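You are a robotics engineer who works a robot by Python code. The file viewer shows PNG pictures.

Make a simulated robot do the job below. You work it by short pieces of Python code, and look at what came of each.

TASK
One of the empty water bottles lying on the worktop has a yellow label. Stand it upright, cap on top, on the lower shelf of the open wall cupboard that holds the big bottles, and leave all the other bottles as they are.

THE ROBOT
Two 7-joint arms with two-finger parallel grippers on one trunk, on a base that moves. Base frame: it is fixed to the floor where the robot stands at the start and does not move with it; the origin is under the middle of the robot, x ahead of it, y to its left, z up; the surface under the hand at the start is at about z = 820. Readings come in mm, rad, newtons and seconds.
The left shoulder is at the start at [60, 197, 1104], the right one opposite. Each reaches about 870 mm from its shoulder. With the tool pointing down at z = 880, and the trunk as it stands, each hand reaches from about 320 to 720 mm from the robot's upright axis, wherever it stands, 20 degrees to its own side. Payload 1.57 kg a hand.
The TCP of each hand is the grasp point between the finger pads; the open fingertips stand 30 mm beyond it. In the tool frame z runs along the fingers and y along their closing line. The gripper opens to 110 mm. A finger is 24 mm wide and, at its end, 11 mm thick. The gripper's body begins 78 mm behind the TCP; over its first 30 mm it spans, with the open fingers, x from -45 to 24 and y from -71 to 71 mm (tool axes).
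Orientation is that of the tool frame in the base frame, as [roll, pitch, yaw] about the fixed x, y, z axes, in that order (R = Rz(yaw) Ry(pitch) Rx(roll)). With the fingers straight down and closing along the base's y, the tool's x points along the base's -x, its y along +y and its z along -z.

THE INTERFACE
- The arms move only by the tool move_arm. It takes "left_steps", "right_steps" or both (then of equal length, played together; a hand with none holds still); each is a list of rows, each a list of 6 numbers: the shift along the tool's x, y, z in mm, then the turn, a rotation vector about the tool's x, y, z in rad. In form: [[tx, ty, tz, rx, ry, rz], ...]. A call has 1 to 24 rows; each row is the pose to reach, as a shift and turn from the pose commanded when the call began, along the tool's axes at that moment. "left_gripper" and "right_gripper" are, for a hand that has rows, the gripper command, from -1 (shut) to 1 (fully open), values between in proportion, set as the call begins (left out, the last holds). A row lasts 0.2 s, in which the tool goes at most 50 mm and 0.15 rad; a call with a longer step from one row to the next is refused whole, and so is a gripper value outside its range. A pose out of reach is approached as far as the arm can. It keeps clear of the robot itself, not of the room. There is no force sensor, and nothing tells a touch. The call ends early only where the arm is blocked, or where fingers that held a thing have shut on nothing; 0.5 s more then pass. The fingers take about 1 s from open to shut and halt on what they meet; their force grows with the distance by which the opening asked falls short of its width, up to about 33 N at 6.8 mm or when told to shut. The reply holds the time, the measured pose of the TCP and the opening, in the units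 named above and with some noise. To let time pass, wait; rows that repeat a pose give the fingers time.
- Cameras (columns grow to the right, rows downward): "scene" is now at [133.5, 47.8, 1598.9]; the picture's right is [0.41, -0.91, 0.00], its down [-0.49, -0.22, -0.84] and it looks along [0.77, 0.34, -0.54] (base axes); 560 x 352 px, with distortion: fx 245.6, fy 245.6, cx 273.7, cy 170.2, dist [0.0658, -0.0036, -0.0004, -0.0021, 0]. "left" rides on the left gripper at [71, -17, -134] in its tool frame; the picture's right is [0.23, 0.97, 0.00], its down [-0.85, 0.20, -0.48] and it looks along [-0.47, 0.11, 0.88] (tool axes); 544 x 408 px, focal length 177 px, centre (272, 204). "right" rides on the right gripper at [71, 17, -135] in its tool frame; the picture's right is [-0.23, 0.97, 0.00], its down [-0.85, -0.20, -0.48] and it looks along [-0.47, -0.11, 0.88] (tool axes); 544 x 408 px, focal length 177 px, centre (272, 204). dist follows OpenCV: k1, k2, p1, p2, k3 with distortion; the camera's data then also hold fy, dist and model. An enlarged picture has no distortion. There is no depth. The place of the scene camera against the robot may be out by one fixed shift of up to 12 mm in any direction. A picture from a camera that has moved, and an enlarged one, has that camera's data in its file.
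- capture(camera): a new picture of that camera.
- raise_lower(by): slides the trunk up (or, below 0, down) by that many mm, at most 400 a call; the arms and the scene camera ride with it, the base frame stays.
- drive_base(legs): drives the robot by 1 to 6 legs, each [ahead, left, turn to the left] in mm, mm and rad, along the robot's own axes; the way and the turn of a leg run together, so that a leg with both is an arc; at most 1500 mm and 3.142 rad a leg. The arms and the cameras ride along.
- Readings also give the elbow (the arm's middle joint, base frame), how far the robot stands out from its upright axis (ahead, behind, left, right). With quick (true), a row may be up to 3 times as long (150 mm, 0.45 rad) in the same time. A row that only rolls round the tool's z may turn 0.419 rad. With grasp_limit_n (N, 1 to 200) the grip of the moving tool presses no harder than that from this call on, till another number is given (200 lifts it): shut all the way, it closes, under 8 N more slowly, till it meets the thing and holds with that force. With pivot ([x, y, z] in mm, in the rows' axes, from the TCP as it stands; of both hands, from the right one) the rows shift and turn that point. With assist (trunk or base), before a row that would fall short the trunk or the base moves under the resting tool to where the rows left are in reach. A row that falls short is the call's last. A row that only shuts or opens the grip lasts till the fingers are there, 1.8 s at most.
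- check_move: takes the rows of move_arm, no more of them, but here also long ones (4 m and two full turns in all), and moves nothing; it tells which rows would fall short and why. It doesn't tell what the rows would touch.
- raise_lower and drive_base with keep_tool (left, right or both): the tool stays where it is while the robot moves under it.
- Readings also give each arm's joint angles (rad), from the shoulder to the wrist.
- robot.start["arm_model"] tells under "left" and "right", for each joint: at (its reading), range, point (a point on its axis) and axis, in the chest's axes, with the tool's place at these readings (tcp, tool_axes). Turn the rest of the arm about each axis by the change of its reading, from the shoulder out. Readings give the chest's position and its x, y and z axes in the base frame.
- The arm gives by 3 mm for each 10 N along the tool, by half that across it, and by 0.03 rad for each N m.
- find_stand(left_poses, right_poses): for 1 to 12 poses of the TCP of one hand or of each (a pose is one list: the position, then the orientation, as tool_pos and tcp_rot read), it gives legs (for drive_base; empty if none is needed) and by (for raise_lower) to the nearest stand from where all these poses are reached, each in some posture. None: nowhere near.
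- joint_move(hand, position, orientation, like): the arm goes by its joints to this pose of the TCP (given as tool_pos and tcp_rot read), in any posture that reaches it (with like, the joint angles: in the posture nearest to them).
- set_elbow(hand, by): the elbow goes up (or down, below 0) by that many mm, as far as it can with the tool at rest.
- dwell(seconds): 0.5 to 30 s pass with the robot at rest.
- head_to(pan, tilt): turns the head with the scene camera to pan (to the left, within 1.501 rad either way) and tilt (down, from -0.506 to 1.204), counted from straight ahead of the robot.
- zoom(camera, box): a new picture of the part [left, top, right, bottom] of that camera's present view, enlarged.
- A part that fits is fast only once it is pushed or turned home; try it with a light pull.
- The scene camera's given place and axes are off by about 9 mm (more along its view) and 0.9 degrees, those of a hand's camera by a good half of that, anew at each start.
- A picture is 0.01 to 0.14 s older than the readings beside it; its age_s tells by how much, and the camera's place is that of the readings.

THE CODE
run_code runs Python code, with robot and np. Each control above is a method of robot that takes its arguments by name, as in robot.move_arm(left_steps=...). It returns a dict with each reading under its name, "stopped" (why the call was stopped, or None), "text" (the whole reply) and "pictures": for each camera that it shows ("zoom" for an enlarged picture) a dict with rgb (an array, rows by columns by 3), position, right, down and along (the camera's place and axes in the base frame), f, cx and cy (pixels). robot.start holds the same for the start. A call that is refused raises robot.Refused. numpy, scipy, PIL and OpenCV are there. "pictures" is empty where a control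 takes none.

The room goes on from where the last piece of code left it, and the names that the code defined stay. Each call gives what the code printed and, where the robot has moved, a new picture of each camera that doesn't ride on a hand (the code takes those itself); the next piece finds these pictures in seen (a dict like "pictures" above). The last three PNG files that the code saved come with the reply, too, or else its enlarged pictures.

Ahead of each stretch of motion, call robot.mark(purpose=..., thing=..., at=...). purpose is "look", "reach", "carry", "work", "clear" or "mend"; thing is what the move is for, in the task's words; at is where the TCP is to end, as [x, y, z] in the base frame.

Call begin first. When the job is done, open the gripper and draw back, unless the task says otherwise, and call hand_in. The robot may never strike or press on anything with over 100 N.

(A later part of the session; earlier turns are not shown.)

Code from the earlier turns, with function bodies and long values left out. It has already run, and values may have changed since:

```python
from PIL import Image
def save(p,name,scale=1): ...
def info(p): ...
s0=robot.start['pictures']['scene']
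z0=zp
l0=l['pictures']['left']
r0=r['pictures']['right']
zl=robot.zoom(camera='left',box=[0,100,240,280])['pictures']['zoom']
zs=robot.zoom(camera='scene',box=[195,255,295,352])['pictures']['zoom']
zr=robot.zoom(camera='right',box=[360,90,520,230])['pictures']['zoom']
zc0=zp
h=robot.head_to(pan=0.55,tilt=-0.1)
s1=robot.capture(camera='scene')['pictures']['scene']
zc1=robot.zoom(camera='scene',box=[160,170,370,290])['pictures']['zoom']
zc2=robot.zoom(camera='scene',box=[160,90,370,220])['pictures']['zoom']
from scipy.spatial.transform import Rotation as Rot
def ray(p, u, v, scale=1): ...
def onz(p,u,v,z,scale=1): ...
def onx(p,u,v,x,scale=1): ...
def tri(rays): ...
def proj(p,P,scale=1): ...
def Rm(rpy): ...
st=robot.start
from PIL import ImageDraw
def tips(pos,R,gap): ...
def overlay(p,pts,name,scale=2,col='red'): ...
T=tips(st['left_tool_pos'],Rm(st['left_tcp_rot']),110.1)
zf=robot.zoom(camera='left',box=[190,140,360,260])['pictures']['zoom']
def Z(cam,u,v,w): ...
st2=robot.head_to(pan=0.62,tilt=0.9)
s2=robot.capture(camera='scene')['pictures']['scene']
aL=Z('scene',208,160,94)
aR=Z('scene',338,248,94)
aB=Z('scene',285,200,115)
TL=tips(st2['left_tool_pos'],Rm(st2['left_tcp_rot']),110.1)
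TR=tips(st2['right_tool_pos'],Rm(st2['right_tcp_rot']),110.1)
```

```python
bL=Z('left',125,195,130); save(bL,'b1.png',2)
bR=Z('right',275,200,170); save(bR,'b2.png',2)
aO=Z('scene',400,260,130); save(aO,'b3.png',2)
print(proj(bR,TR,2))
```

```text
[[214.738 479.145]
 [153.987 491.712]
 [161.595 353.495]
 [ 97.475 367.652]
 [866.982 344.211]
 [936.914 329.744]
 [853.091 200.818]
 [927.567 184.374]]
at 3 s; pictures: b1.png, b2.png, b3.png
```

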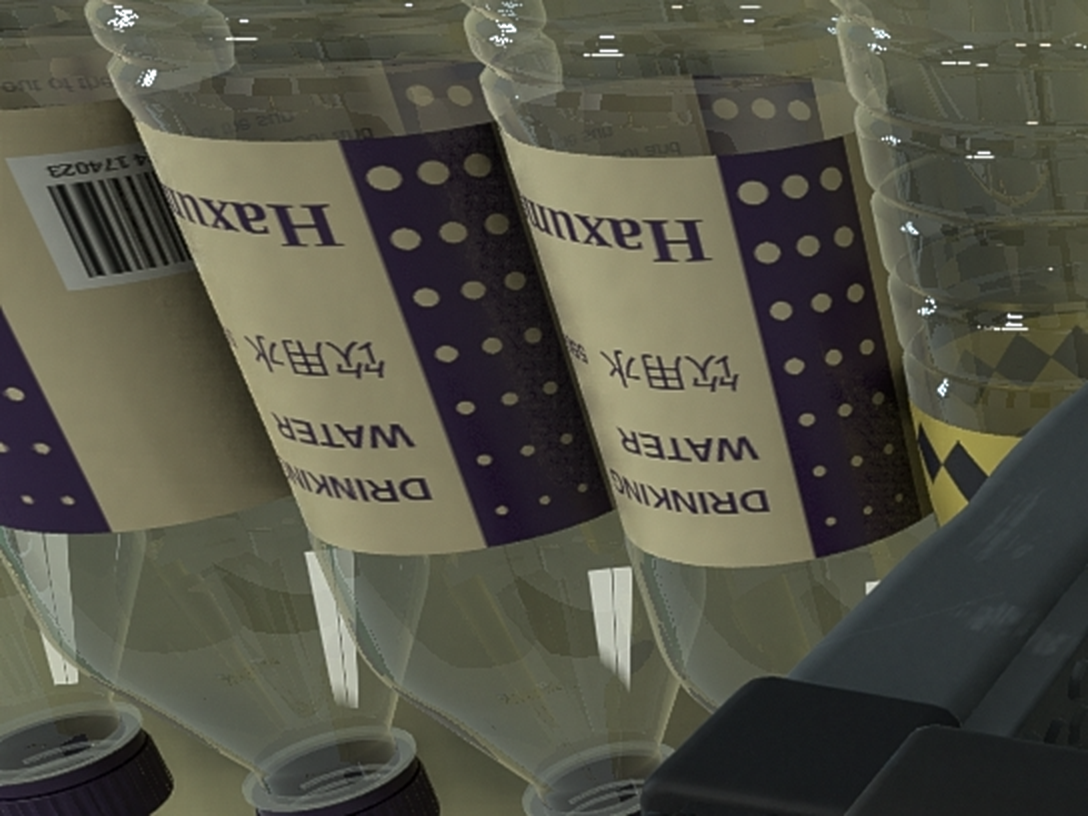

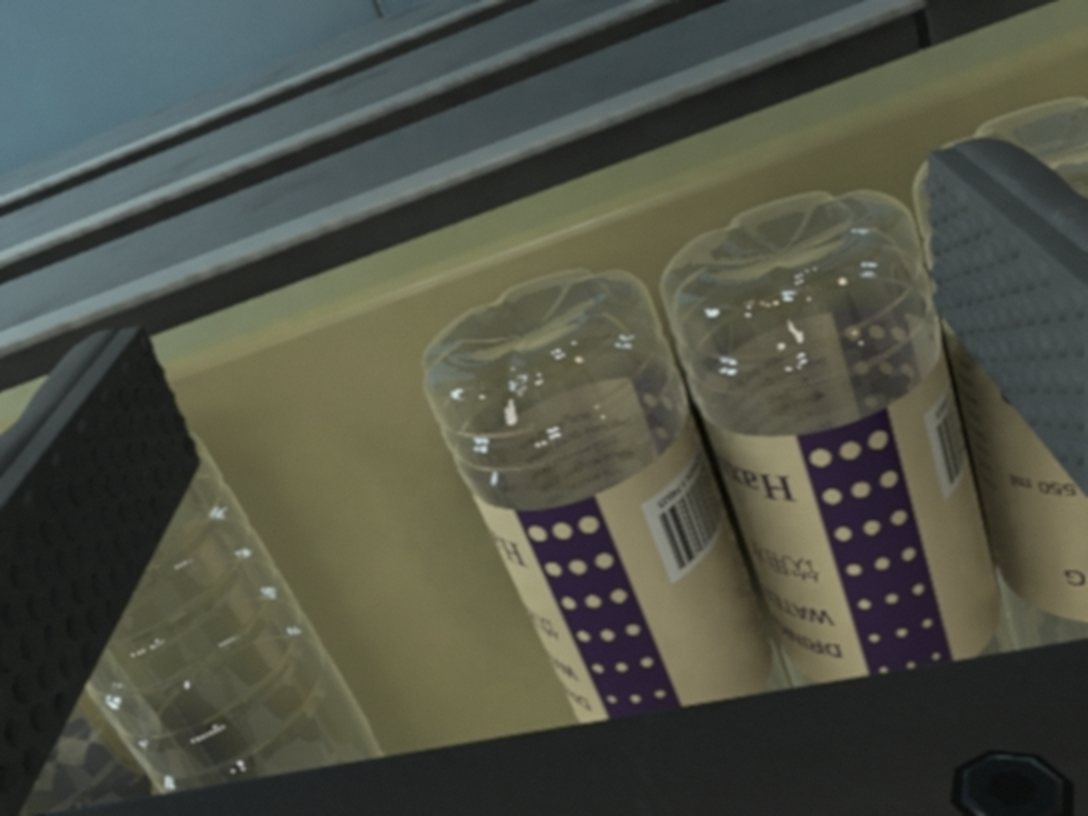

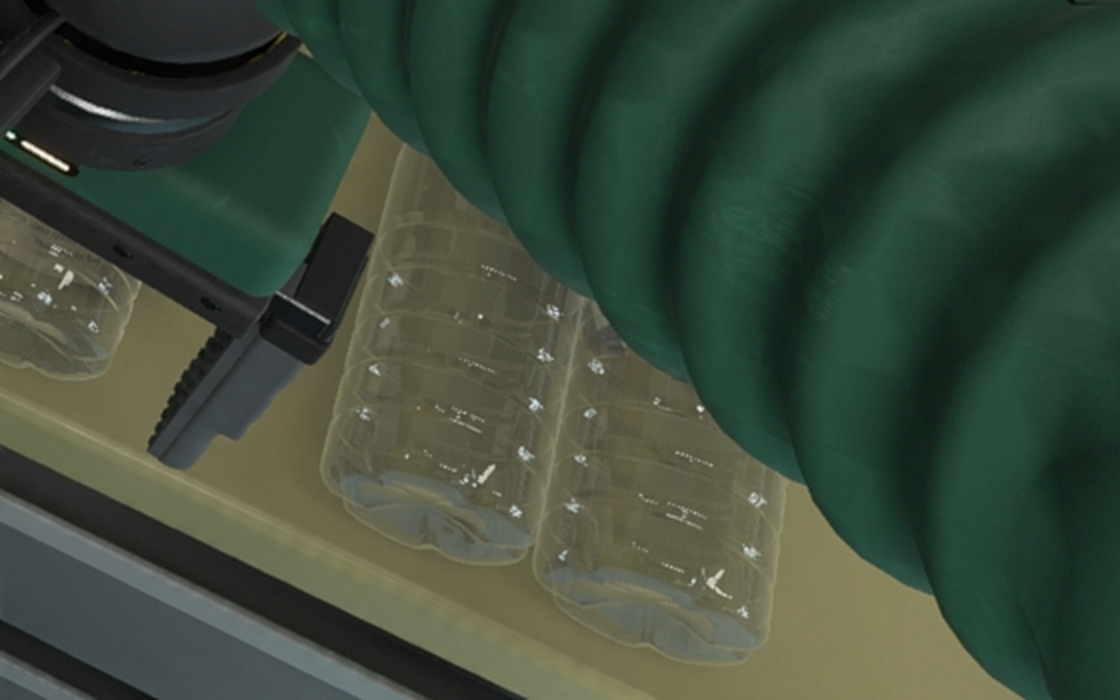

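```python
from scipy.optimize import least_squares
def pose(s,h='left'): return np.array(s[h+'_tool_pos'],float),Rm(s[h+'_tcp_rot'])
PL=pose(st2,'left'); PR=pose(st2,'right'); PL0=pose(st,'left'); PR0=pose(st,'right')
# obs: (cam, pic, scale, u,v, name, toolpose or None, sigma px)
OBS=[]
def add(cam,p,name,u,v,tp=None,sig=2.5,scale=2): OBS.append((cam,p,scale,u,v,name,tp,sig))
for n,uv in {'p-+':(491,379),'p++':(428,437),'s1':(597,332),'s2':(526,290),'s3':(359,192),'led':(388,156)}.items(): add('S',aL,n,*uv,tp=PL,sig=3)
for n,uv in {'p+-':(703,618),'p++':(196,298),'s1':(790,416),'s2':(669,346),'s4':(283,116),'led':(516,186)}.items(): add('S',aR,n,*uv,tp=PR,sig=3)
for n,uv in {'p--':(205,368),'p+-':(213,250),'p-+':(826,503),'p++':(874,392)}.items(): add('L',zf,n,*uv,tp=pose(h,'left'),sig=4)
for n,uv in {'p--':(198,460),'p+-':(140,327),'p-+':(938,312),'p++':(929,153)}.items(): add('R',bR,n,*uv,tp=PR,sig=4)
for n,uv in {'s1':(363,495),'s2':(463,512),'s3':(683,548),'s4':(765,562),'led':(632,647)}.items(): add('L',l0,n,*uv,tp=PL0,sig=2)
for n,uv in {'s1':(224,591),'s2':(346,573),'s3':(696,518),'s4':(868,492),'led':(560,778)}.items(): add('R',r0,n,*uv,tp=PR0,sig=2)
for n,l_ in {'b2t':[('S',aB,556,266),('L',bL,815,557),('S',zs,592,305)],
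 'b2b':[('S',aB,446,464),('L',bL,717,156),('S',zs,517,526),('R',zr,467,428)],
 'b3t':[('S',aB,741,334),('L',bL,486,547),('S',zs,757,341)],
 'b3b':[('S',aB,639,541),('L',bL,340,141),('S',zs,692,568)],
 'yBR':[('S',aB,452,237),('S',zs,502,295),('R',zr,620,659)],
 'yBL':[('S',aB,383,211),('S',zs,439,282),('R',zr,730,629)],
 'd1':[('S',aB,429,275),('R',zr,629,603)],'d2':[('S',aB,397,257),('R',zr,691,591)],'d0':[('S',aB,456,298),('R',zr,560,605)],
 'b4b':[('R',bR,887,409),('L',zl,222,268)],'b4c':[('R',bR,946,496),('L',bL,66,291)],
 'b5a':[('R',bR,641,505),('L',zl,27,270)],'b5b':[('R',bR,672,581),('L',zl,80,349)],
 'FL':[('S',zc0,119,190),('S',zc1,87,423)],'FR':[('S',zc0,1007,203),('S',zc1,1001,496)],'BL':[('S',zc0,468,157),('S',zc1,420,341)],
 'FRo':[('S',zc0,1050,252),('S',zc1,1056,549)]}.items():
    for c,p,u,v in l_: add(c,p,n,u,v)
def corr(p,cam,x):
    i={'S':0,'L':6,'R':12}[cam]
    A=np.array([p['right'],p['down'],p['along']],float).T
    U,_,Vt=np.linalg.svd(A); A=U@Vt
    pos=np.array(p['position'],float)+A@x[i+3:i+6]+(x[18:21] if cam=='S' else 0)
    A=A@Rot.from_rotvec(x[i:i+3]).as_matrix()
    q=dict(p); q.update(position=pos,right=A[:,0],down=A[:,1],along=A[:,2]); return q
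def bundle(verbose=True):
    names=sorted({o[5] for o in OBS if not o[5].startswith('p')})
    init=[]
    for n in names:
        rs=[]
        for c,p,sc,u,v,nn,tp,sg in OBS:
            if nn==n:
                o,d=ray(p,u,v,sc)
                if tp is not None: o=tp[1].T@(o-tp[0]); d=tp[1].T@d
                rs.append((o,d))
        init.append(tri(rs)[0])
    x0=np.concatenate([np.zeros(24),np.ravel(init)])
    sig=np.array([.016]*3+[6,6,9]+([.009]*3+[3.5,3.5,6])*2+[6]*3+[1,1,.7])
    def res(x):
        r=[]
        for c,p,sc,u,v,n,tp,sg in OBS:
            if n.startswith('p'):
                gap=tp[2] if len(tp)>2 else 110.1
                P=np.array([(1 if n[1]=='+' else -1)*(11.5+x[21]),(1 if n[2]=='+' else -1)*(gap/2+x[22]),30+x[23]])
            else: k=24+3*names.index(n); P=x[k:k+3]
            if tp is not None: P=tp[0]+tp[1]@P
            r+=list((proj(corr(p,c,x),P,sc)[0]-[u,v])/sg)
        return np.concatenate([r,x[:24]/sig])
    so=least_squares(res,x0,x_scale='jac',loss='soft_l1',f_scale=2)
    x=so.x; cov=np.linalg.pinv(so.jac.T@so.jac); sd=np.sqrt(np.diag(cov))
    pts={n:x[24+3*i:27+3*i] for i,n in enumerate(names)}
    if verbose:
        print('S',x[:6],'\nL',x[6:12],'\nR',x[12:18],'\nshift',x[18:21],'pad',x[21:24])
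        for i,n in enumerate(names): print(n,pts[n].round(1),sd[24+3*i:27+3*i].round(1))
        r=res(x)[:2*len(OBS)].reshape(-1,2)
        print('rms',np.sqrt((r**2).mean()),[(o[0],o[5],e.round(1).tolist()) for o,e in zip(OBS,r) if np.abs(e).max()>2])
    return x,pts
X,PT=bundle()
```

```text
S [ 0.006  0.012  0.013  1.466  3.565 14.396] 
L [  0.002  -0.001   0.005  -2.046  -4.977 -11.217] 
R [-0.005 -0.007 -0.004 -2.27   2.213 18.41 ] 
shift [ 6.504  3.218 -1.015] pad [-0.089  0.804 -0.072]
BL [ 884.9  661.  1555.9] [26.2 20.8  2.6]
FL [ 590.4  631.3 1552.1] [14.1 17.8  2. ]
FR [ 644.8  202.2 1553.2] [12.9  3.8  2.3]
FRo [ 648.3  184.4 1536.1] [13.   3.3  2.5]
b2b [427.6 276.3 876.5] [0.9 0.7 1.9]
b2t [510.8 288.4 878.7] [1.2 0.8 2.1]
b3b [439.6 210.9 877.4] [1.1 0.7 2.1]
b3t [523.1 222.5 878.8] [1.3 0.8 2.2]
b4b [450.9 140.  879.9] [1.3 0.7 2.4]
b4c [482.  153.2 876.7] [1.4 0.7 2.3]
b5a [464.7  78.6 880.3] [1.6 0.8 2.7]
b5b [491.   82.2 878.9] [1.8 0.8 2.7]
d0 [484.2 311.2 872.7] [2.  1.9 3.3]
d1 [482.5 321.4 879.9] [1.9 1.8 3.1]
d2 [481.3 334.  881.5] [1.8 1.9 3.1]
led [  25.1    6.4 -110.7] [0.8 0.5 1.3]
s1 [ 23.6 -46.1 -86.8] [0.7 0.5 1.4]
s2 [ 23.6 -25.3 -86.9] [0.7 0.5 1.4]
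s3 [ 23.6  25.  -87. ] [1.  0.7 1.5]
s4 [ 23.3  45.9 -86.8] [0.9 0.8 1.5]
yBL [496.9 350.3 877.9] [1.7 1.6 3. ]
yBR [500.2 324.  879.2] [1.8 1.5 3. ]
rms 0.40020493885947456 [('L', 'p--', [-1.3, 2.2])]
at 3 s; pictures: none, as the robot has not moved
```

```python
def C(p,cam='S'): return corr(p,cam,X)
sil=[(C(aB),(175,500)),(C(aB),(238,385)),(C(aB),(320,268)),(C(aB),(395,155)),(C(aB),(345,585)),(C(aB),(385,510)),
     (C(zs),(271,615)),(C(zs),(385,350)),(C(zs),(448,220)),(C(zs),(440,660)),
     (C(zr,'R'),(826,140)),(C(zr,'R'),(756,530)),(C(zr,'R'),(716,740)),(C(zr,'R'),(434,225)),
     (C(zl,'L'),(922,190)),(C(zl,'L'),(936,335)),(C(zl,'L'),(717,190)),(C(zl,'L'),(766,430))]
def linedist(o,d,a,e):
    n=np.cross(d,e); return abs((o-a)@n)/np.linalg.norm(n)
def f(q):
    a=np.array([480,q[0],q[1]]); e=np.array([np.cos(q[2]),np.sin(q[2]),0])
    return [linedist(*ray(p,*uv,2),a,e)-q[3] for p,uv in sil]
so=least_squares(f,[333,850,0.13,32]); print(so.x,np.round(so.fun,1))
a0=np.array([480,so.x[0],so.x[1]]); yaw=so.x[2]; e0=np.array([np.cos(yaw),np.sin(yaw),0]); n0=np.array([-e0[1],e0[0],0])
def loc(P): return np.array([(P-a0)@e0,(P-a0)@n0,P[2]])
zc=a0[2]
for n,p,uv in [('ring',aB,(530,96)),('ring',zs,(558,145)),('capend',aB,(556,63)),('capend',zs,(576,113)),('base',aB,(258,552)),('ring2',aB,(700,151)),('cap2end',aB,(721,113))]:
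    P=onz(C(p),*uv,zc,2); print(n,P,loc(P))
print('base l',loc(onz(C(zl,'L'),818,155,zc,2)))
print('gap dir',PT['b2t']-PT['b2b'],PT['b3t']-PT['b3b'])
aC=Z('scene',288,175,60); save(aC,'a1.png',2)
```

```text
[332.189 850.871   0.138  31.503] [-0.9  2.2  0.3 -0.3 -0.3 -1.3 -1.4  0.8 -0.6  0.2 -0.1 -0.  -0.4  0.6
  0.1  0.3  0.3  0.7]
ring [585.788 347.503 850.871] [106.889   0.592 850.871]
ring [585.353 346.83  850.871] [106.366  -0.014 850.871]
capend [604.661 348.134 850.871] [125.67   -1.383 850.871]
capend [602.982 347.197 850.871] [123.877  -2.08  850.871]
base [378.23  316.632 850.871] [-102.942   -1.387  850.871]
ring2 [599.9   281.743 850.871] [111.806 -66.485 850.871]
cap2end [619.558 284.372 850.871] [131.639 -66.59  850.871]
base l [-103.363   -0.422  850.871]
gap dir [83.144 12.096  2.204] [83.538 11.608  1.463]
at 3 s; pictures: a1.png
```

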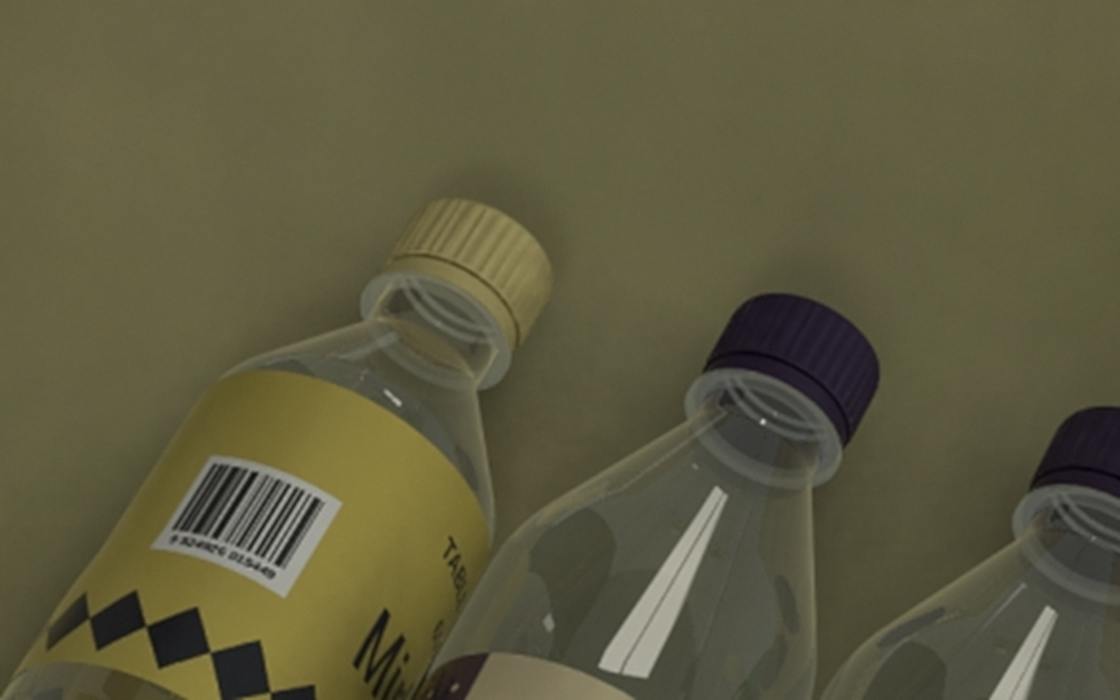

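```python
def circ(c,e,r,n=48):
    e=e/np.linalg.norm(e); u=np.cross(e,[0.1,0.2,1.0]); u/=np.linalg.norm(u); v=np.cross(e,u)
    t=np.linspace(0,2*np.pi,n,endpoint=False); return c+r*(np.outer(np.cos(t),u)+np.outer(np.sin(t),v))
def ov(p,pts,name,scale=2):
    im=Image.fromarray(np.asarray(p['rgb']).astype(np.uint8)); im=im.resize((im.width*scale,im.height*scale),Image.LANCZOS)
    d=ImageDraw.Draw(im)
    for u,v in proj(p,np.array(pts,float),scale): d.ellipse([u-1,v-1,u+1,v+1],fill='red')
    im.save(name)
model=np.vstack([circ(a0+e0*s,e0,r) for s,r in[(106,16.5),(124,15),(70,31.5),(-95,31.5),(-103,24)]])
ov(C(aC),model,'a1.png'); ov(C(aB),model,'a2.png'); ov(C(zl,'L'),model,'a3.png')
```

```text
at 3 s; pictures: a1.png, a2.png, a3.png
```

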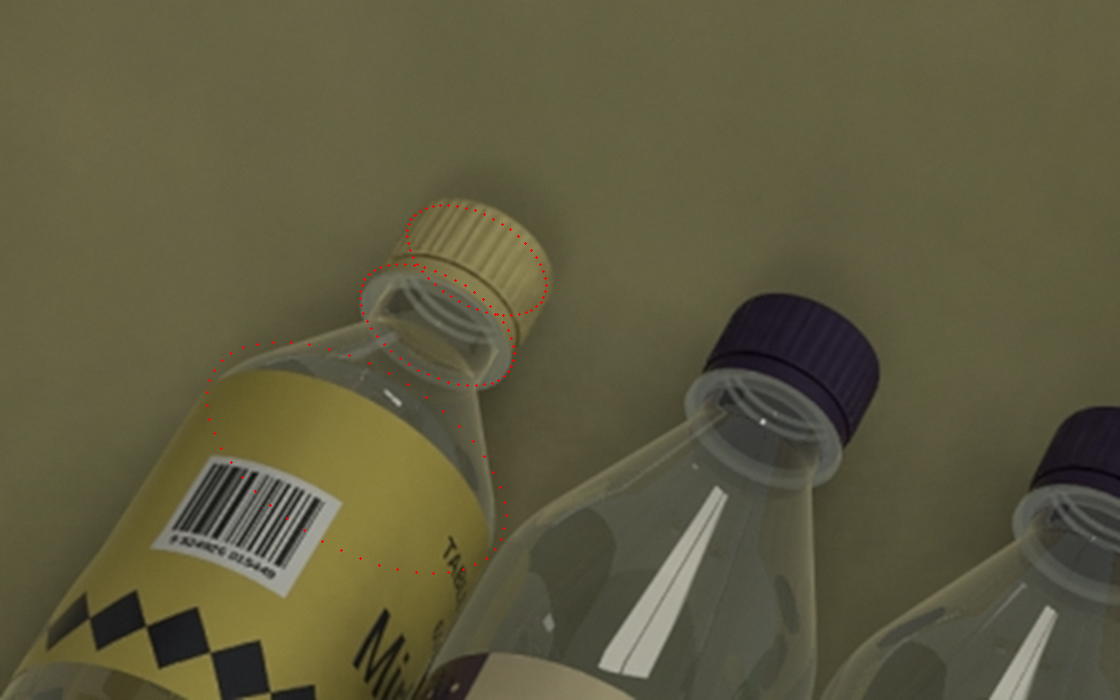

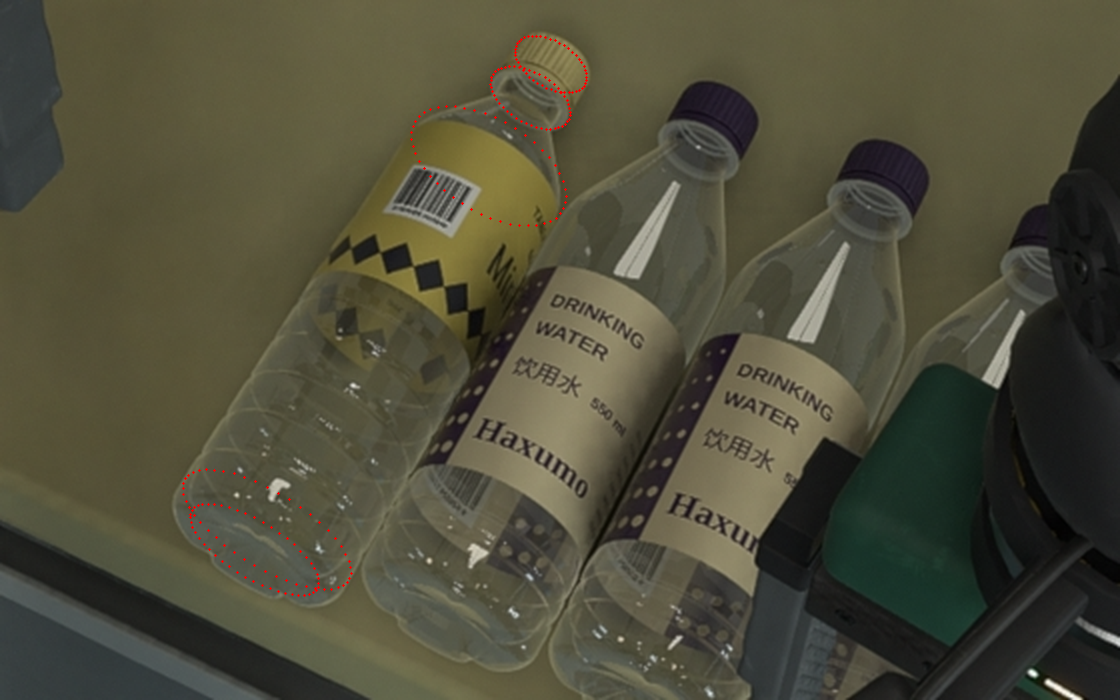

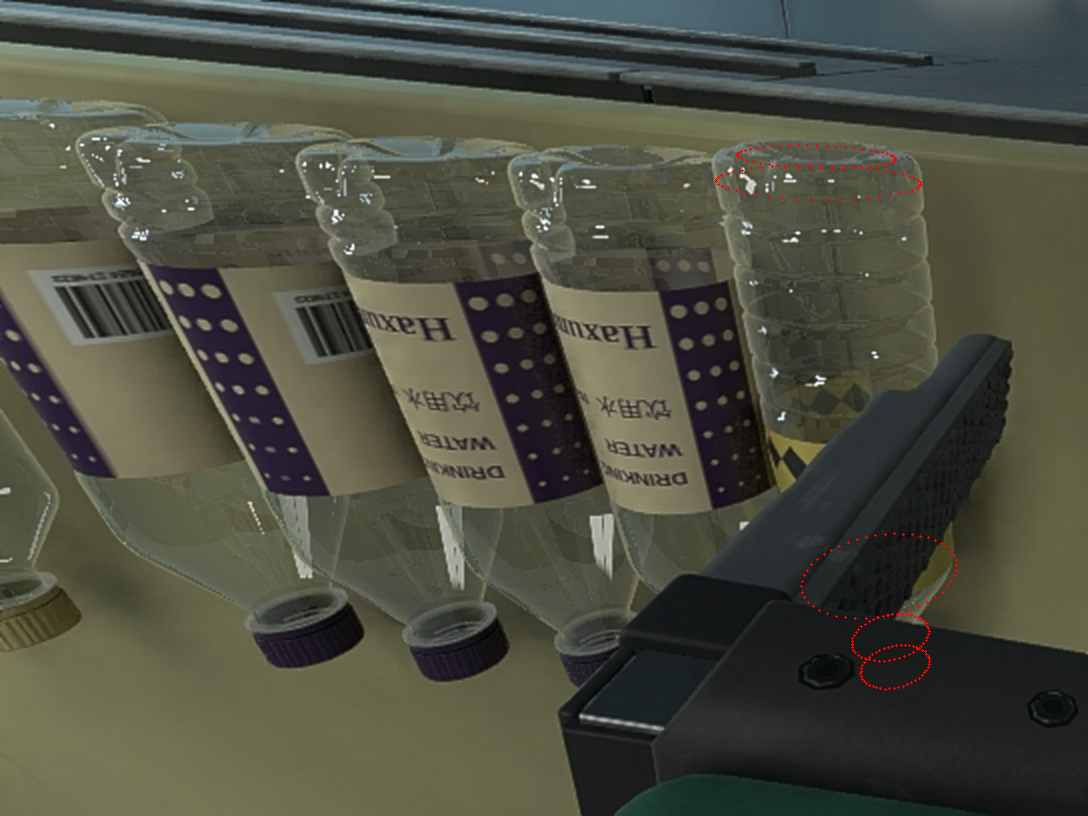

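```python
for uv in [(343,503),(170,549),(0,597)]: print('door',onz(C(s1),*uv,1534,2))
for n,uv in dict(FL=(87,423),FR=(1001,496),BL=(420,341),big1=(673,414),big2=(891,433),big3=(856,380)).items(): print(n,onz(C(zc1),*uv,1553,2))
print('upper shelf',onx(C(zc2),134,232,620,2),onx(C(zc2),968,113,675,2))
def Rtool(yaw,pitch):
    # pitch 0: fingers down; pi/2: fingers ahead, cap side (-x) up
    R0=np.diag([-1.,1,-1]); return Rot.from_euler('z',yaw).as_matrix()@Rot.from_euler('y',-pitch).as_matrix()@R0
def rpy(R): return Rot.from_matrix(R).as_euler('xyz')
print(Rtool(0.138,np.pi/2))
G=a0+e0*120.5+[0,0,15]; print(G)
print(robot.find_stand(left_poses=[list(G)+list(rpy(Rtool(yaw,0)))])['text'])
for yw in (0.138,0.35):
    print(robot.find_stand(left_poses=[[690,555,1777]+list(rpy(Rtool(yw,np.pi/2-1e-3))),[690,555,1800]+list(rpy(Rtool(yw,np.pi/2-1e-3))),[440,430,1800]+list(rpy(Rtool(yw,np.pi/2-1e-3)))])['text'])
```

```text
door [ 583.462  641.027 1534.   ]
door [ 392.907  626.985 1534.   ]
door [ 288.594  613.842 1534.   ]
FL [ 586.578  627.554 1553.   ]
FR [ 645.747  202.248 1553.   ]
BL [ 903.566  675.616 1553.   ]
big1 [ 735.151  383.681 1553.   ]
big2 [ 737.957  274.519 1553.   ]
big3 [ 872.65   340.314 1553.   ]
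upper shelf [ 620.     644.33  1855.994] [ 675.     209.801 1854.986]
[[-0.    -0.138  0.99 ]
 [-0.     0.99   0.138]
 [-1.     0.    -0.   ]]
[599.351 348.792 865.871]
legs: [[75.0, 0.0, 0.0]]
by: 0.0
legs: [[-75.0, 450.0, 0.0], [0.0, 0.0, -0.524]]
by: 300.0
legs: [[0.0, 375.0, 0.0], [0.0, 0.0, -0.262]]
by: 300.0
at 3 s; pictures: scene
```

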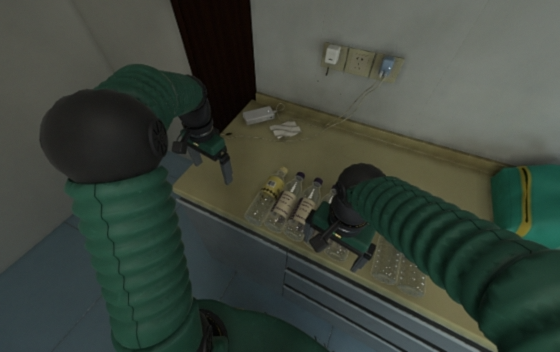

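```python
from scipy.spatial.transform import Slerp
AM=robot.start['arm_model']['left']
def fk(q):
    R=np.eye(3); t=np.zeros(3); pts=[]
    for i in range(7):
        p=np.array(AM['point'][i]); ax=np.array(AM['axis'][i]); ax=ax/np.linalg.norm(ax)
        pts.append(R@p+t)
        Ri=Rot.from_rotvec(ax*(q[i]-AM['at'][i])).as_matrix()
        t=R@(p-Ri@p)+t; R=R@Ri
    return R@np.array(AM['tcp'])+t, R@np.array(AM['tool_axes']).T, np.array(pts)
LO,HI=np.array(AM['range']).T
def ik(P,R,q0,chest):
    def f(q):
        p,r,_=fk(q); return np.concatenate([(p+chest-P),300*Rot.from_matrix(r@R.T).as_rotvec(),1.0*(q-q0)])
    so=least_squares(f,np.clip(q0,LO+1e-3,HI-1e-3),bounds=(LO,HI)); return so.x,np.linalg.norm(so.fun[:6])
CMD=[np.array(st['left_tool_pos'],float),Rm(st['left_tcp_rot'])]
def rows(poses,base=None):
    p0,R0=base or CMD
    return [list(map(float,np.concatenate([R0.T@(np.array(p)-p0),Rot.from_matrix(R0.T@R).as_rotvec()]))) for p,R in poses]
def interp(A,B,n):
    sl=Slerp([0,1],Rot.from_matrix([A[1],B[1]])); return [(A[0]+(np.array(B[0])-A[0])*t,sl(t).as_matrix()) for t in np.linspace(0,1,n+1)[1:]]
chest=np.array(st['chest position'])
def sim(way,q,chest,n=6):
    cur=way[0]
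    for w in way[1:]:
        for P,R in interp(cur,w,n): q,e=ik(P,R,q,chest)
        _,_,pts=fk(q); print(np.round(w[0]),'q',q.round(2),'err',round(e,1),'elbow',(pts[3]+chest).round(),'wrist',(pts[5]+chest).round()); cur=w
    return q
A=np.array
up=380
way=[tuple(CMD),(G+[0,0,80],Rtool(yaw,0)),(G,Rtool(yaw,0)),(G+[0,0,120],Rtool(yaw,0)),(A([520,420,1200]),Rtool(.25,.8)),(A([470,460,1802-up]),Rtool(.3,np.pi/2)),(A([680,550,1802-up]),Rtool(.3,np.pi/2)),(A([680,550,1777-up]),Rtool(.3,np.pi/2))]
sim(way,A(st['left_joint angles']),chest)
print(robot.check_move(left_steps=rows(way[1:]))['text'])
```

```text
[599. 349. 946.] q [ 0.28  0.88  0.01  1.09 -0.    1.18 -0.13] err 0.0 elbow [ 311.  268. 1275.] wrist [ 599.  349. 1189.]
[599. 349. 866.] q [ 0.28  1.    0.01  1.14 -0.01  1.01 -0.13] err 0.0 elbow [ 329.  273. 1243.] wrist [ 599.  349. 1109.]
[599. 349. 986.] q [ 0.28  0.84  0.01  1.03 -0.    1.27 -0.13] err 0.0 elbow [ 304.  267. 1286.] wrist [ 599.  349. 1229.]
[ 520  420 1200] q [ 0.52 -0.   -0.03  1.84  0.41  0.57 -0.56] err 0.0 elbow [  89.  215. 1415.] wrist [ 351.  377. 1369.]
[ 470  460 1422] q [ 0.27 -0.31 -0.42  1.93  1.64  0.37 -1.78] err 0.0 elbow [  -6.  194. 1410.] wrist [ 238.  388. 1422.]
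[ 680  550 1422] q [ 0.35  0.51 -0.48  1.02  1.62  0.47 -1.38] err 0.0 elbow [ 221.  274. 1361.] wrist [ 448.  478. 1422.]
[ 680  550 1397] q [ 0.35  0.49 -0.44  1.13  1.78  0.45 -1.58] err 0.0 elbow [ 217.  272. 1364.] wrist [ 448.  478. 1397.]
every row is in reach
at 3 s; pictures: scene
```

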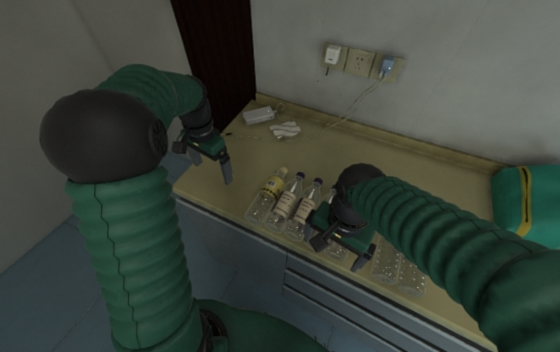

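```python
from math import comb
def bez(pts,t):
    n=len(pts)-1; return sum(comb(n,i)*t**i*(1-t)**(n-i)*np.array(p,float) for i,p in enumerate(pts))
def ease(n):
    t=np.linspace(0,1,n+1)[1:]; return 0.5-0.5*np.cos(np.pi*t)
def path(start,ctrl,R1,n,r0=0,r1=1):
    pts=[start[0]]+list(ctrl); tt=np.linspace(0,1,400); B=np.array([bez(pts,t) for t in tt])
    L=np.concatenate([[0],np.cumsum(np.linalg.norm(np.diff(B,axis=0),axis=1))]); L/=L[-1]
    sl=Slerp([0,1],Rot.from_matrix([start[1],R1]))
    return [(bez(pts,np.interp(s,L,tt)),sl(np.clip((s-r0)/(r1-r0),0,1)).as_matrix()) for s in ease(n)]
def show(r):
    print('stopped',r['stopped'],'t',r['clock'],'pos',r['left_tool_pos'],'rot',r['left_tcp_rot'],'gap',r['left_finger_gap'],'\nq',r['left_joint angles'],'elbow',r['left_elbow'],'chest',r['chest position'],'trunk',r['trunk travel left (down, up)'],'base',r['robot x, y, heading'])
cur=pose(st2)
H=G+[0,0,55]
P=path(cur,[H+[0,0,70],H],Rtool(yaw,0),10,0,0.85)
robot.mark(purpose='reach',thing='bottle with the yellow label',at=G.round(1).tolist())
st3=robot.move_arm(left_steps=rows(P,cur),left_gripper=2*48/110-1); show(st3)
l3=robot.capture(camera='left')['pictures']['left']
model=np.vstack([circ(a0+e0*s,e0,r) for s,r in[(106,16.5),(126,15)]])
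save(l3,'a1.png',2)
hz=Z('left',272,172,110); ov(C(hz,'L'),model,'a2.png')
sz=Z('scene',285,175,94); ov(C(sz),np.vstack([model,tips(*pose(st3),st3['left_finger_gap'])]),'a3.png')
```

```text
stopped None t 6.2 pos [598.1, 348.0, 924.2] rot [-3.141, 0.003, -3.003] gap 47.5 
q [0.281, 0.878, 0.016, 1.154, -0.014, 1.103, -0.126] elbow [311.8, 267.9, 1275.1] chest [2.2, 1.2, 1102.7] trunk [-599.0, 391.0] base [-1.9, 3.7, 0.003]
at 6 s; pictures: scene, a1.png, a2.png, a3.png
```

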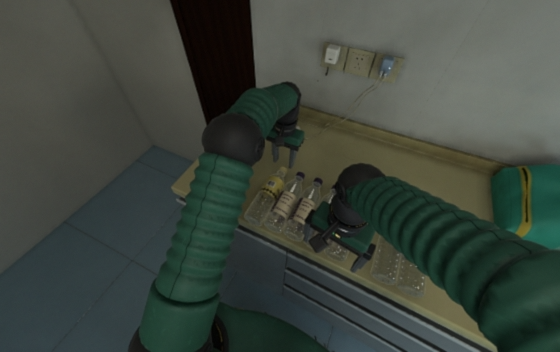

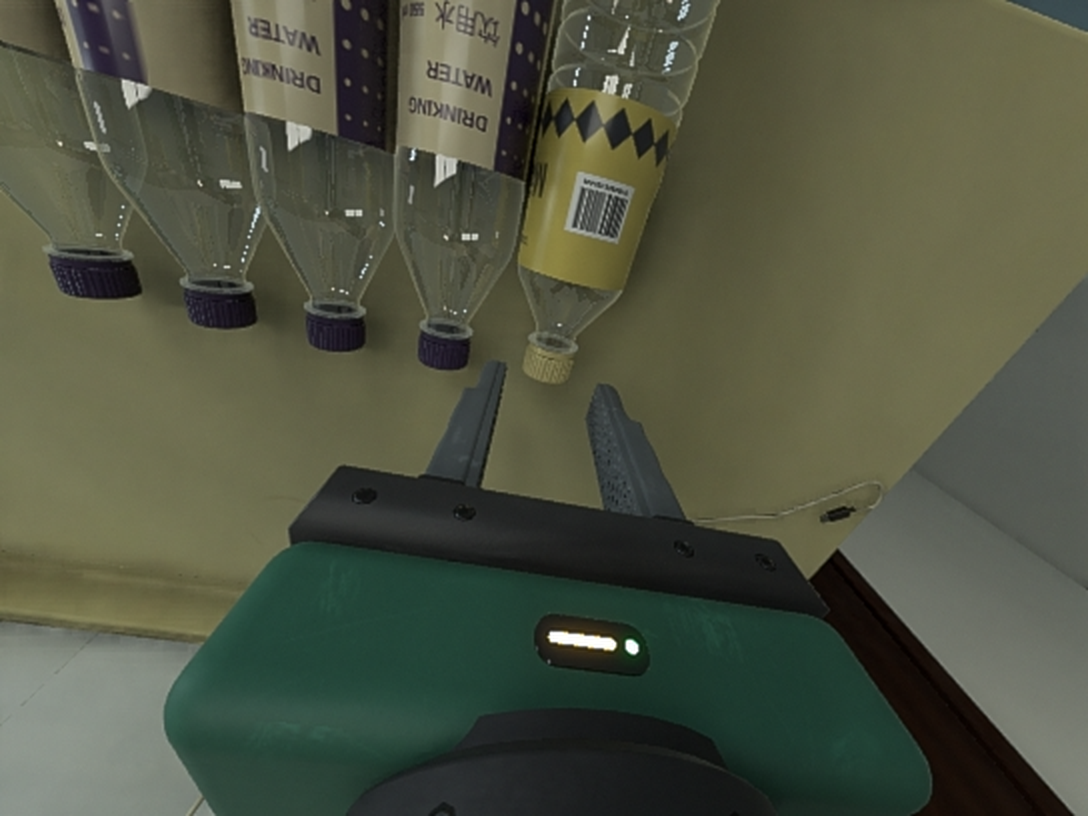

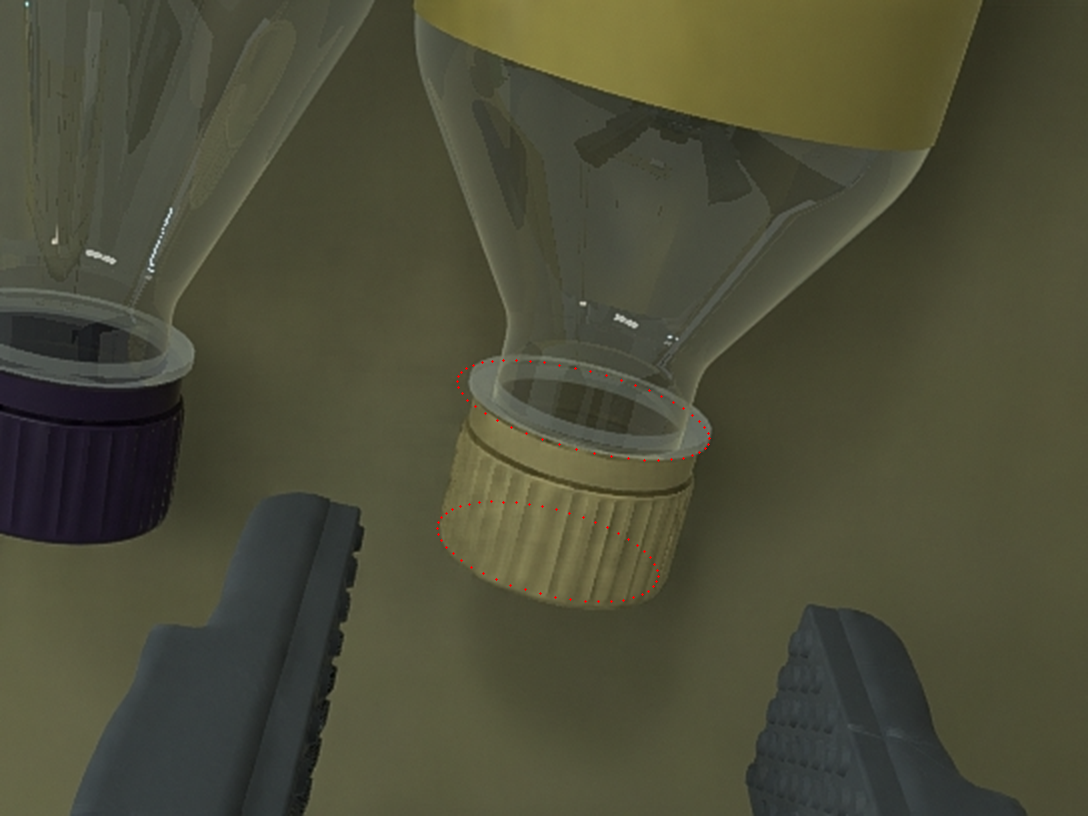

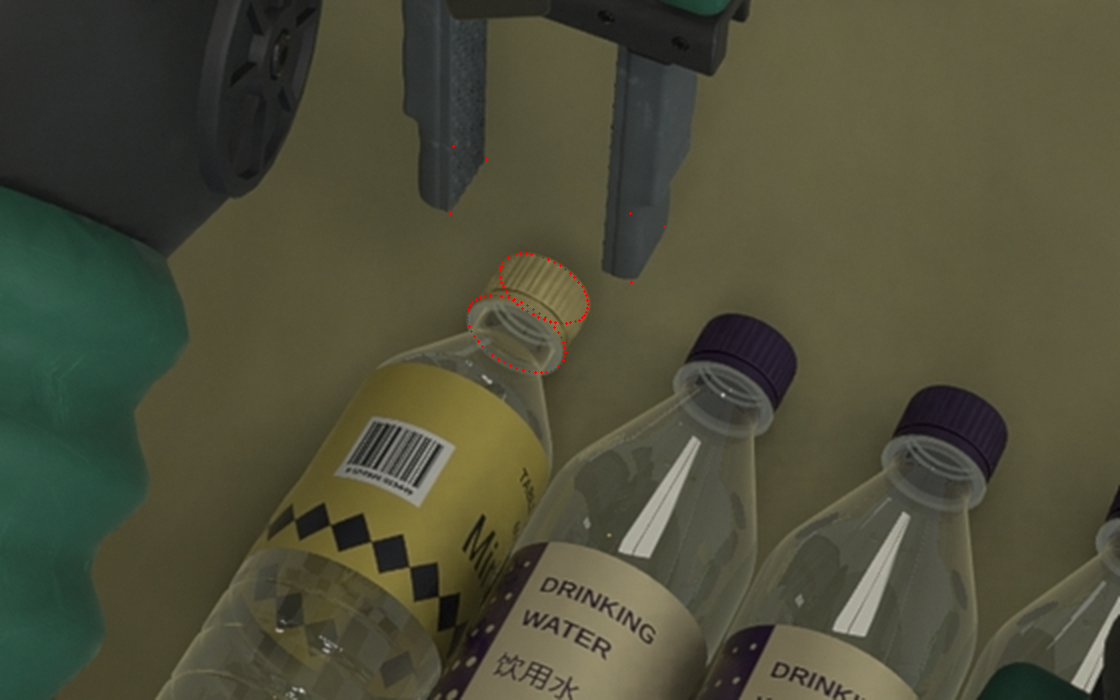

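```python
hb=Z('left',295,75,200)
lines=np.array([a0+e0*s+n0*k*31.5 for s in range(-100,65,6) for k in(-1,1)])
ov(C(hb,'L'),np.vstack([lines,[PT[k] for k in('b2t','yBL','yBR','d0','d1','d2')]]),'a1.png')
```

```text
at 6 s; pictures: a1.png
```

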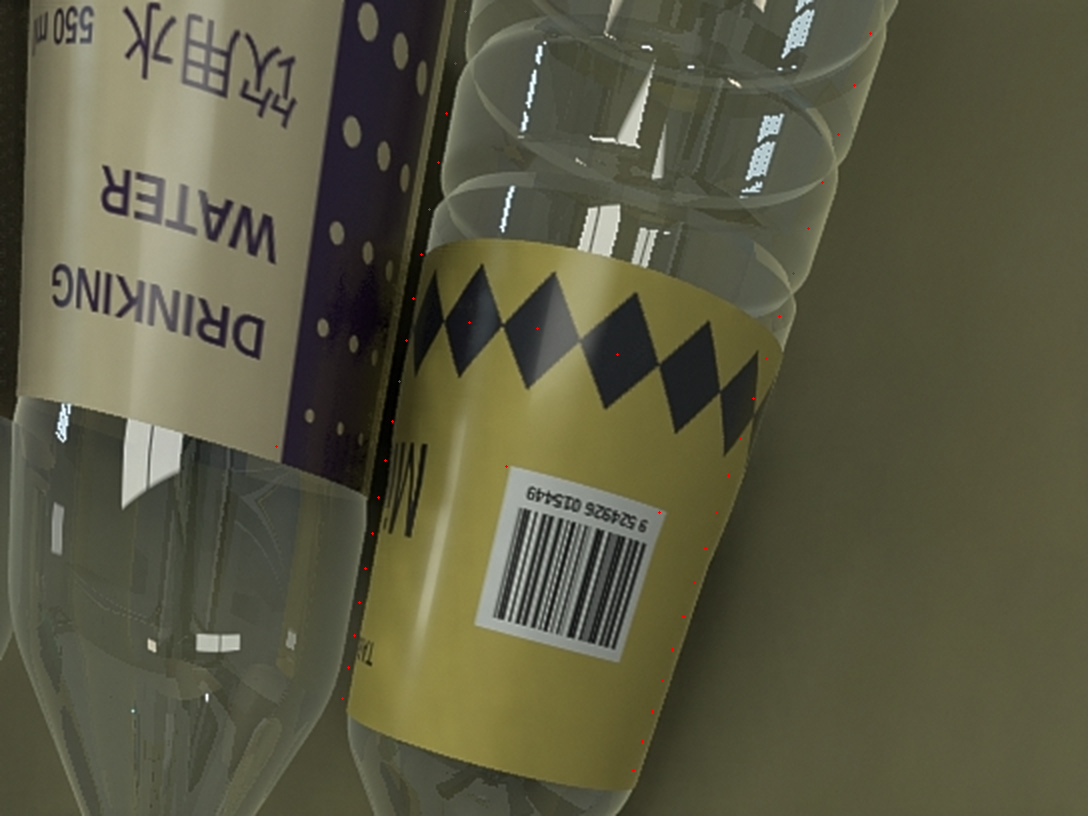

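```python
for n,uv in {'b2t':(282,462),'yBR':(512,466),'yBL':(666,513),'d0':(472,322),'d1':(541,332),'d2':(620,352)}.items(): add('L',hb,n,*uv,sig=4)
tp=pose(st3)+(st3['left_finger_gap'],)
add('S',sz,'p-+',486,160,tp=tp,sig=3); add('S',sz,'p++',449,211,tp=tp,sig=3); add('S',sz,'s1',680,42,tp=tp,sig=3); add('S',sz,'s2',606,17,tp=tp,sig=3)
add('L',hz,'p+-',360,508,tp=tp,sig=6); add('L',hz,'p++',807,605,tp=tp,sig=6); add('L',hz,'p-+',747,775,tp=tp,sig=8)
add('L',hz,'ring',590,408,sig=5); add('S',sz,'ring',517,334,sig=3)
add('L',l3,'usb',838,515,sig=2); add('S',aL,'usb',793,48,sig=4)
G2=a0+e0*120.5+n0*1.5+[0,0,15]
cur=pose(st3); Rg=Rtool(0.132,0)
P=path(cur,[G2],Rg,5)
robot.mark(purpose='reach',thing='bottle with the yellow label',at=G2.round(1).tolist())
st4=robot.move_arm(left_steps=rows(P,cur)); show(st4); print(G2, loc(A(st4['left_tool_pos'])))
err=A(st4['left_tool_pos'])-G2
if st4['stopped'] is None and abs(err@n0)<2 and abs(err@e0)<2 and abs(err[2])<5:
    st5=robot.move_arm(left_steps=[[0,0,0,0,0,0]],left_gripper=-1,grasp_limit_n=20); show(st5)
l5=robot.capture(camera='left')['pictures']['left']; save(l5,'a1.png',2)
hz5=Z('left',272,190,130); save(hz5,'a2.png',2)
sz5=Z('scene',285,200,115); save(sz5,'a3.png',2)
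```

```text
stopped None t 7.5 pos [598.4, 350.3, 865.4] rot [-3.138, 0.0, -3.01] gap 47.5 
q [0.284, 0.977, 0.016, 1.164, -0.016, 0.997, -0.136] elbow [323.2, 276.1, 1249.1] chest [2.3, 1.4, 1102.8] trunk [-599.0, 391.0] base [-1.9, 3.7, 0.003]
[599.144 350.277 865.871] [119.766   1.625 865.4  ]
stopped None t 8.7 pos [598.3, 352.0, 864.7] rot [-3.137, -0.002, -3.01] gap 29.6 
q [0.286, 0.981, 0.016, 1.157, -0.014, 1.005, -0.14] elbow [329.0, 276.8, 1247.8] chest [2.3, 1.3, 1102.7] trunk [-599.0, 391.0] base [-1.9, 3.7, 0.003]
at 9 s; pictures: scene, a1.png, a2.png, a3.png
```

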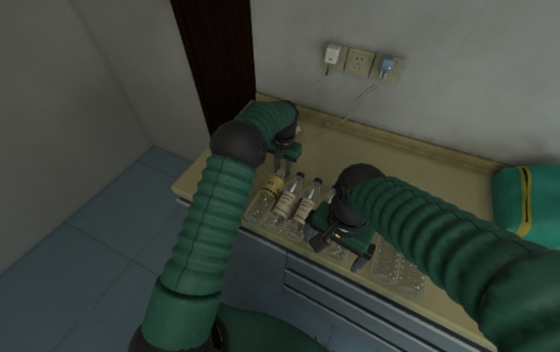

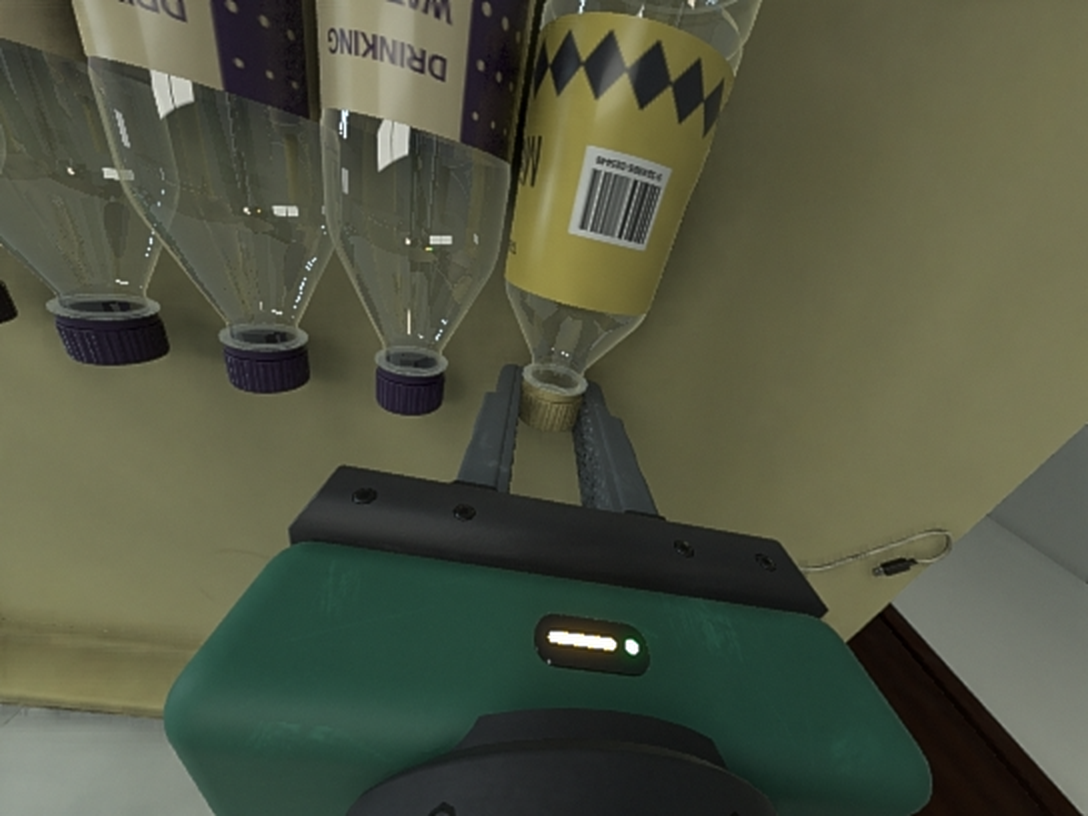

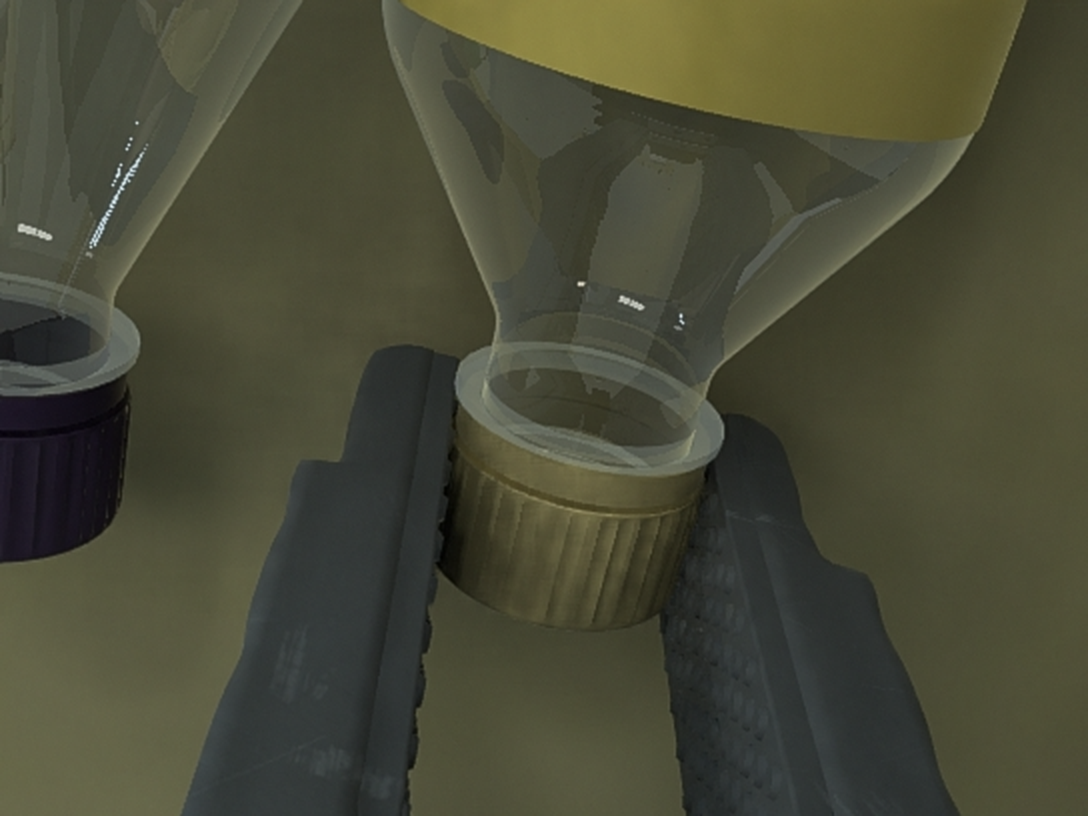

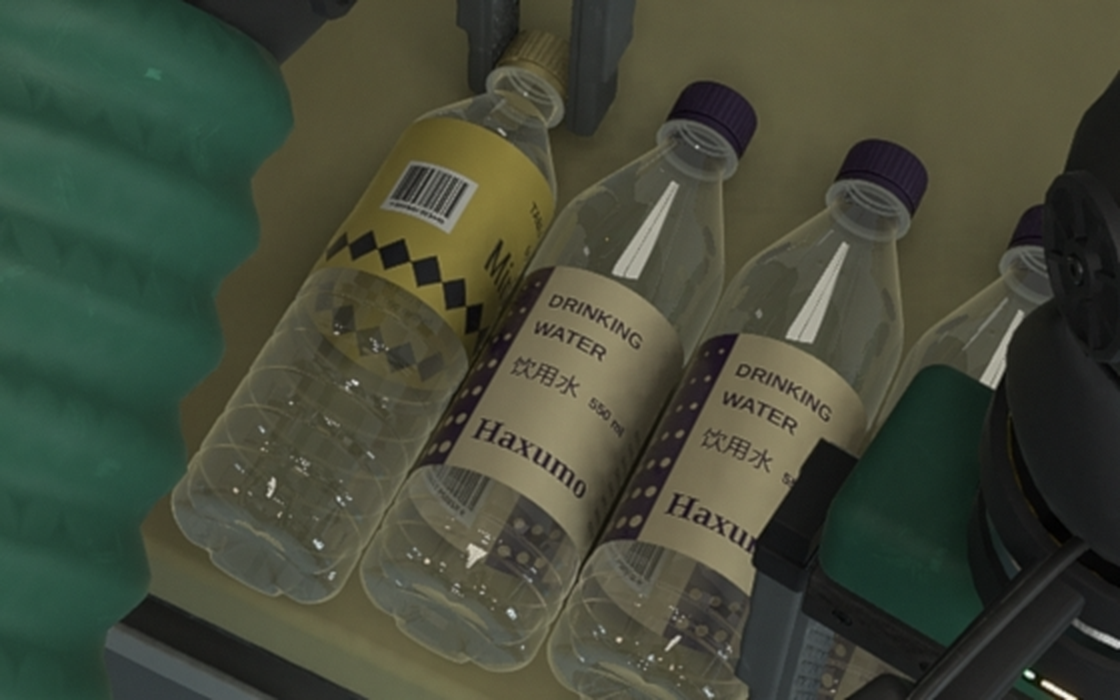

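```python
cur=pose(st5)
L1=cur[0]+n0*25+[0,0,110]
robot.mark(purpose='carry',thing='bottle with the yellow label',at=L1.round(1).tolist())
st6=robot.move_arm(left_steps=rows(path(cur,[L1],cur[1],6),cur)); show(st6)
l6=robot.capture(camera='left')['pictures']['left']; save(l6,'a1.png',2)
```

```text
stopped None t 10.3 pos [596.2, 375.4, 975.5] rot [-3.137, -0.002, -3.01] gap 29.6 
q [0.328, 0.846, 0.014, 1.038, -0.01, 1.257, -0.185] elbow [302.7, 281.1, 1283.5] chest [2.4, 1.4, 1102.7] trunk [-599.0, 391.0] base [-1.9, 3.7, 0.003]
at 10 s; pictures: scene, a1.png
```

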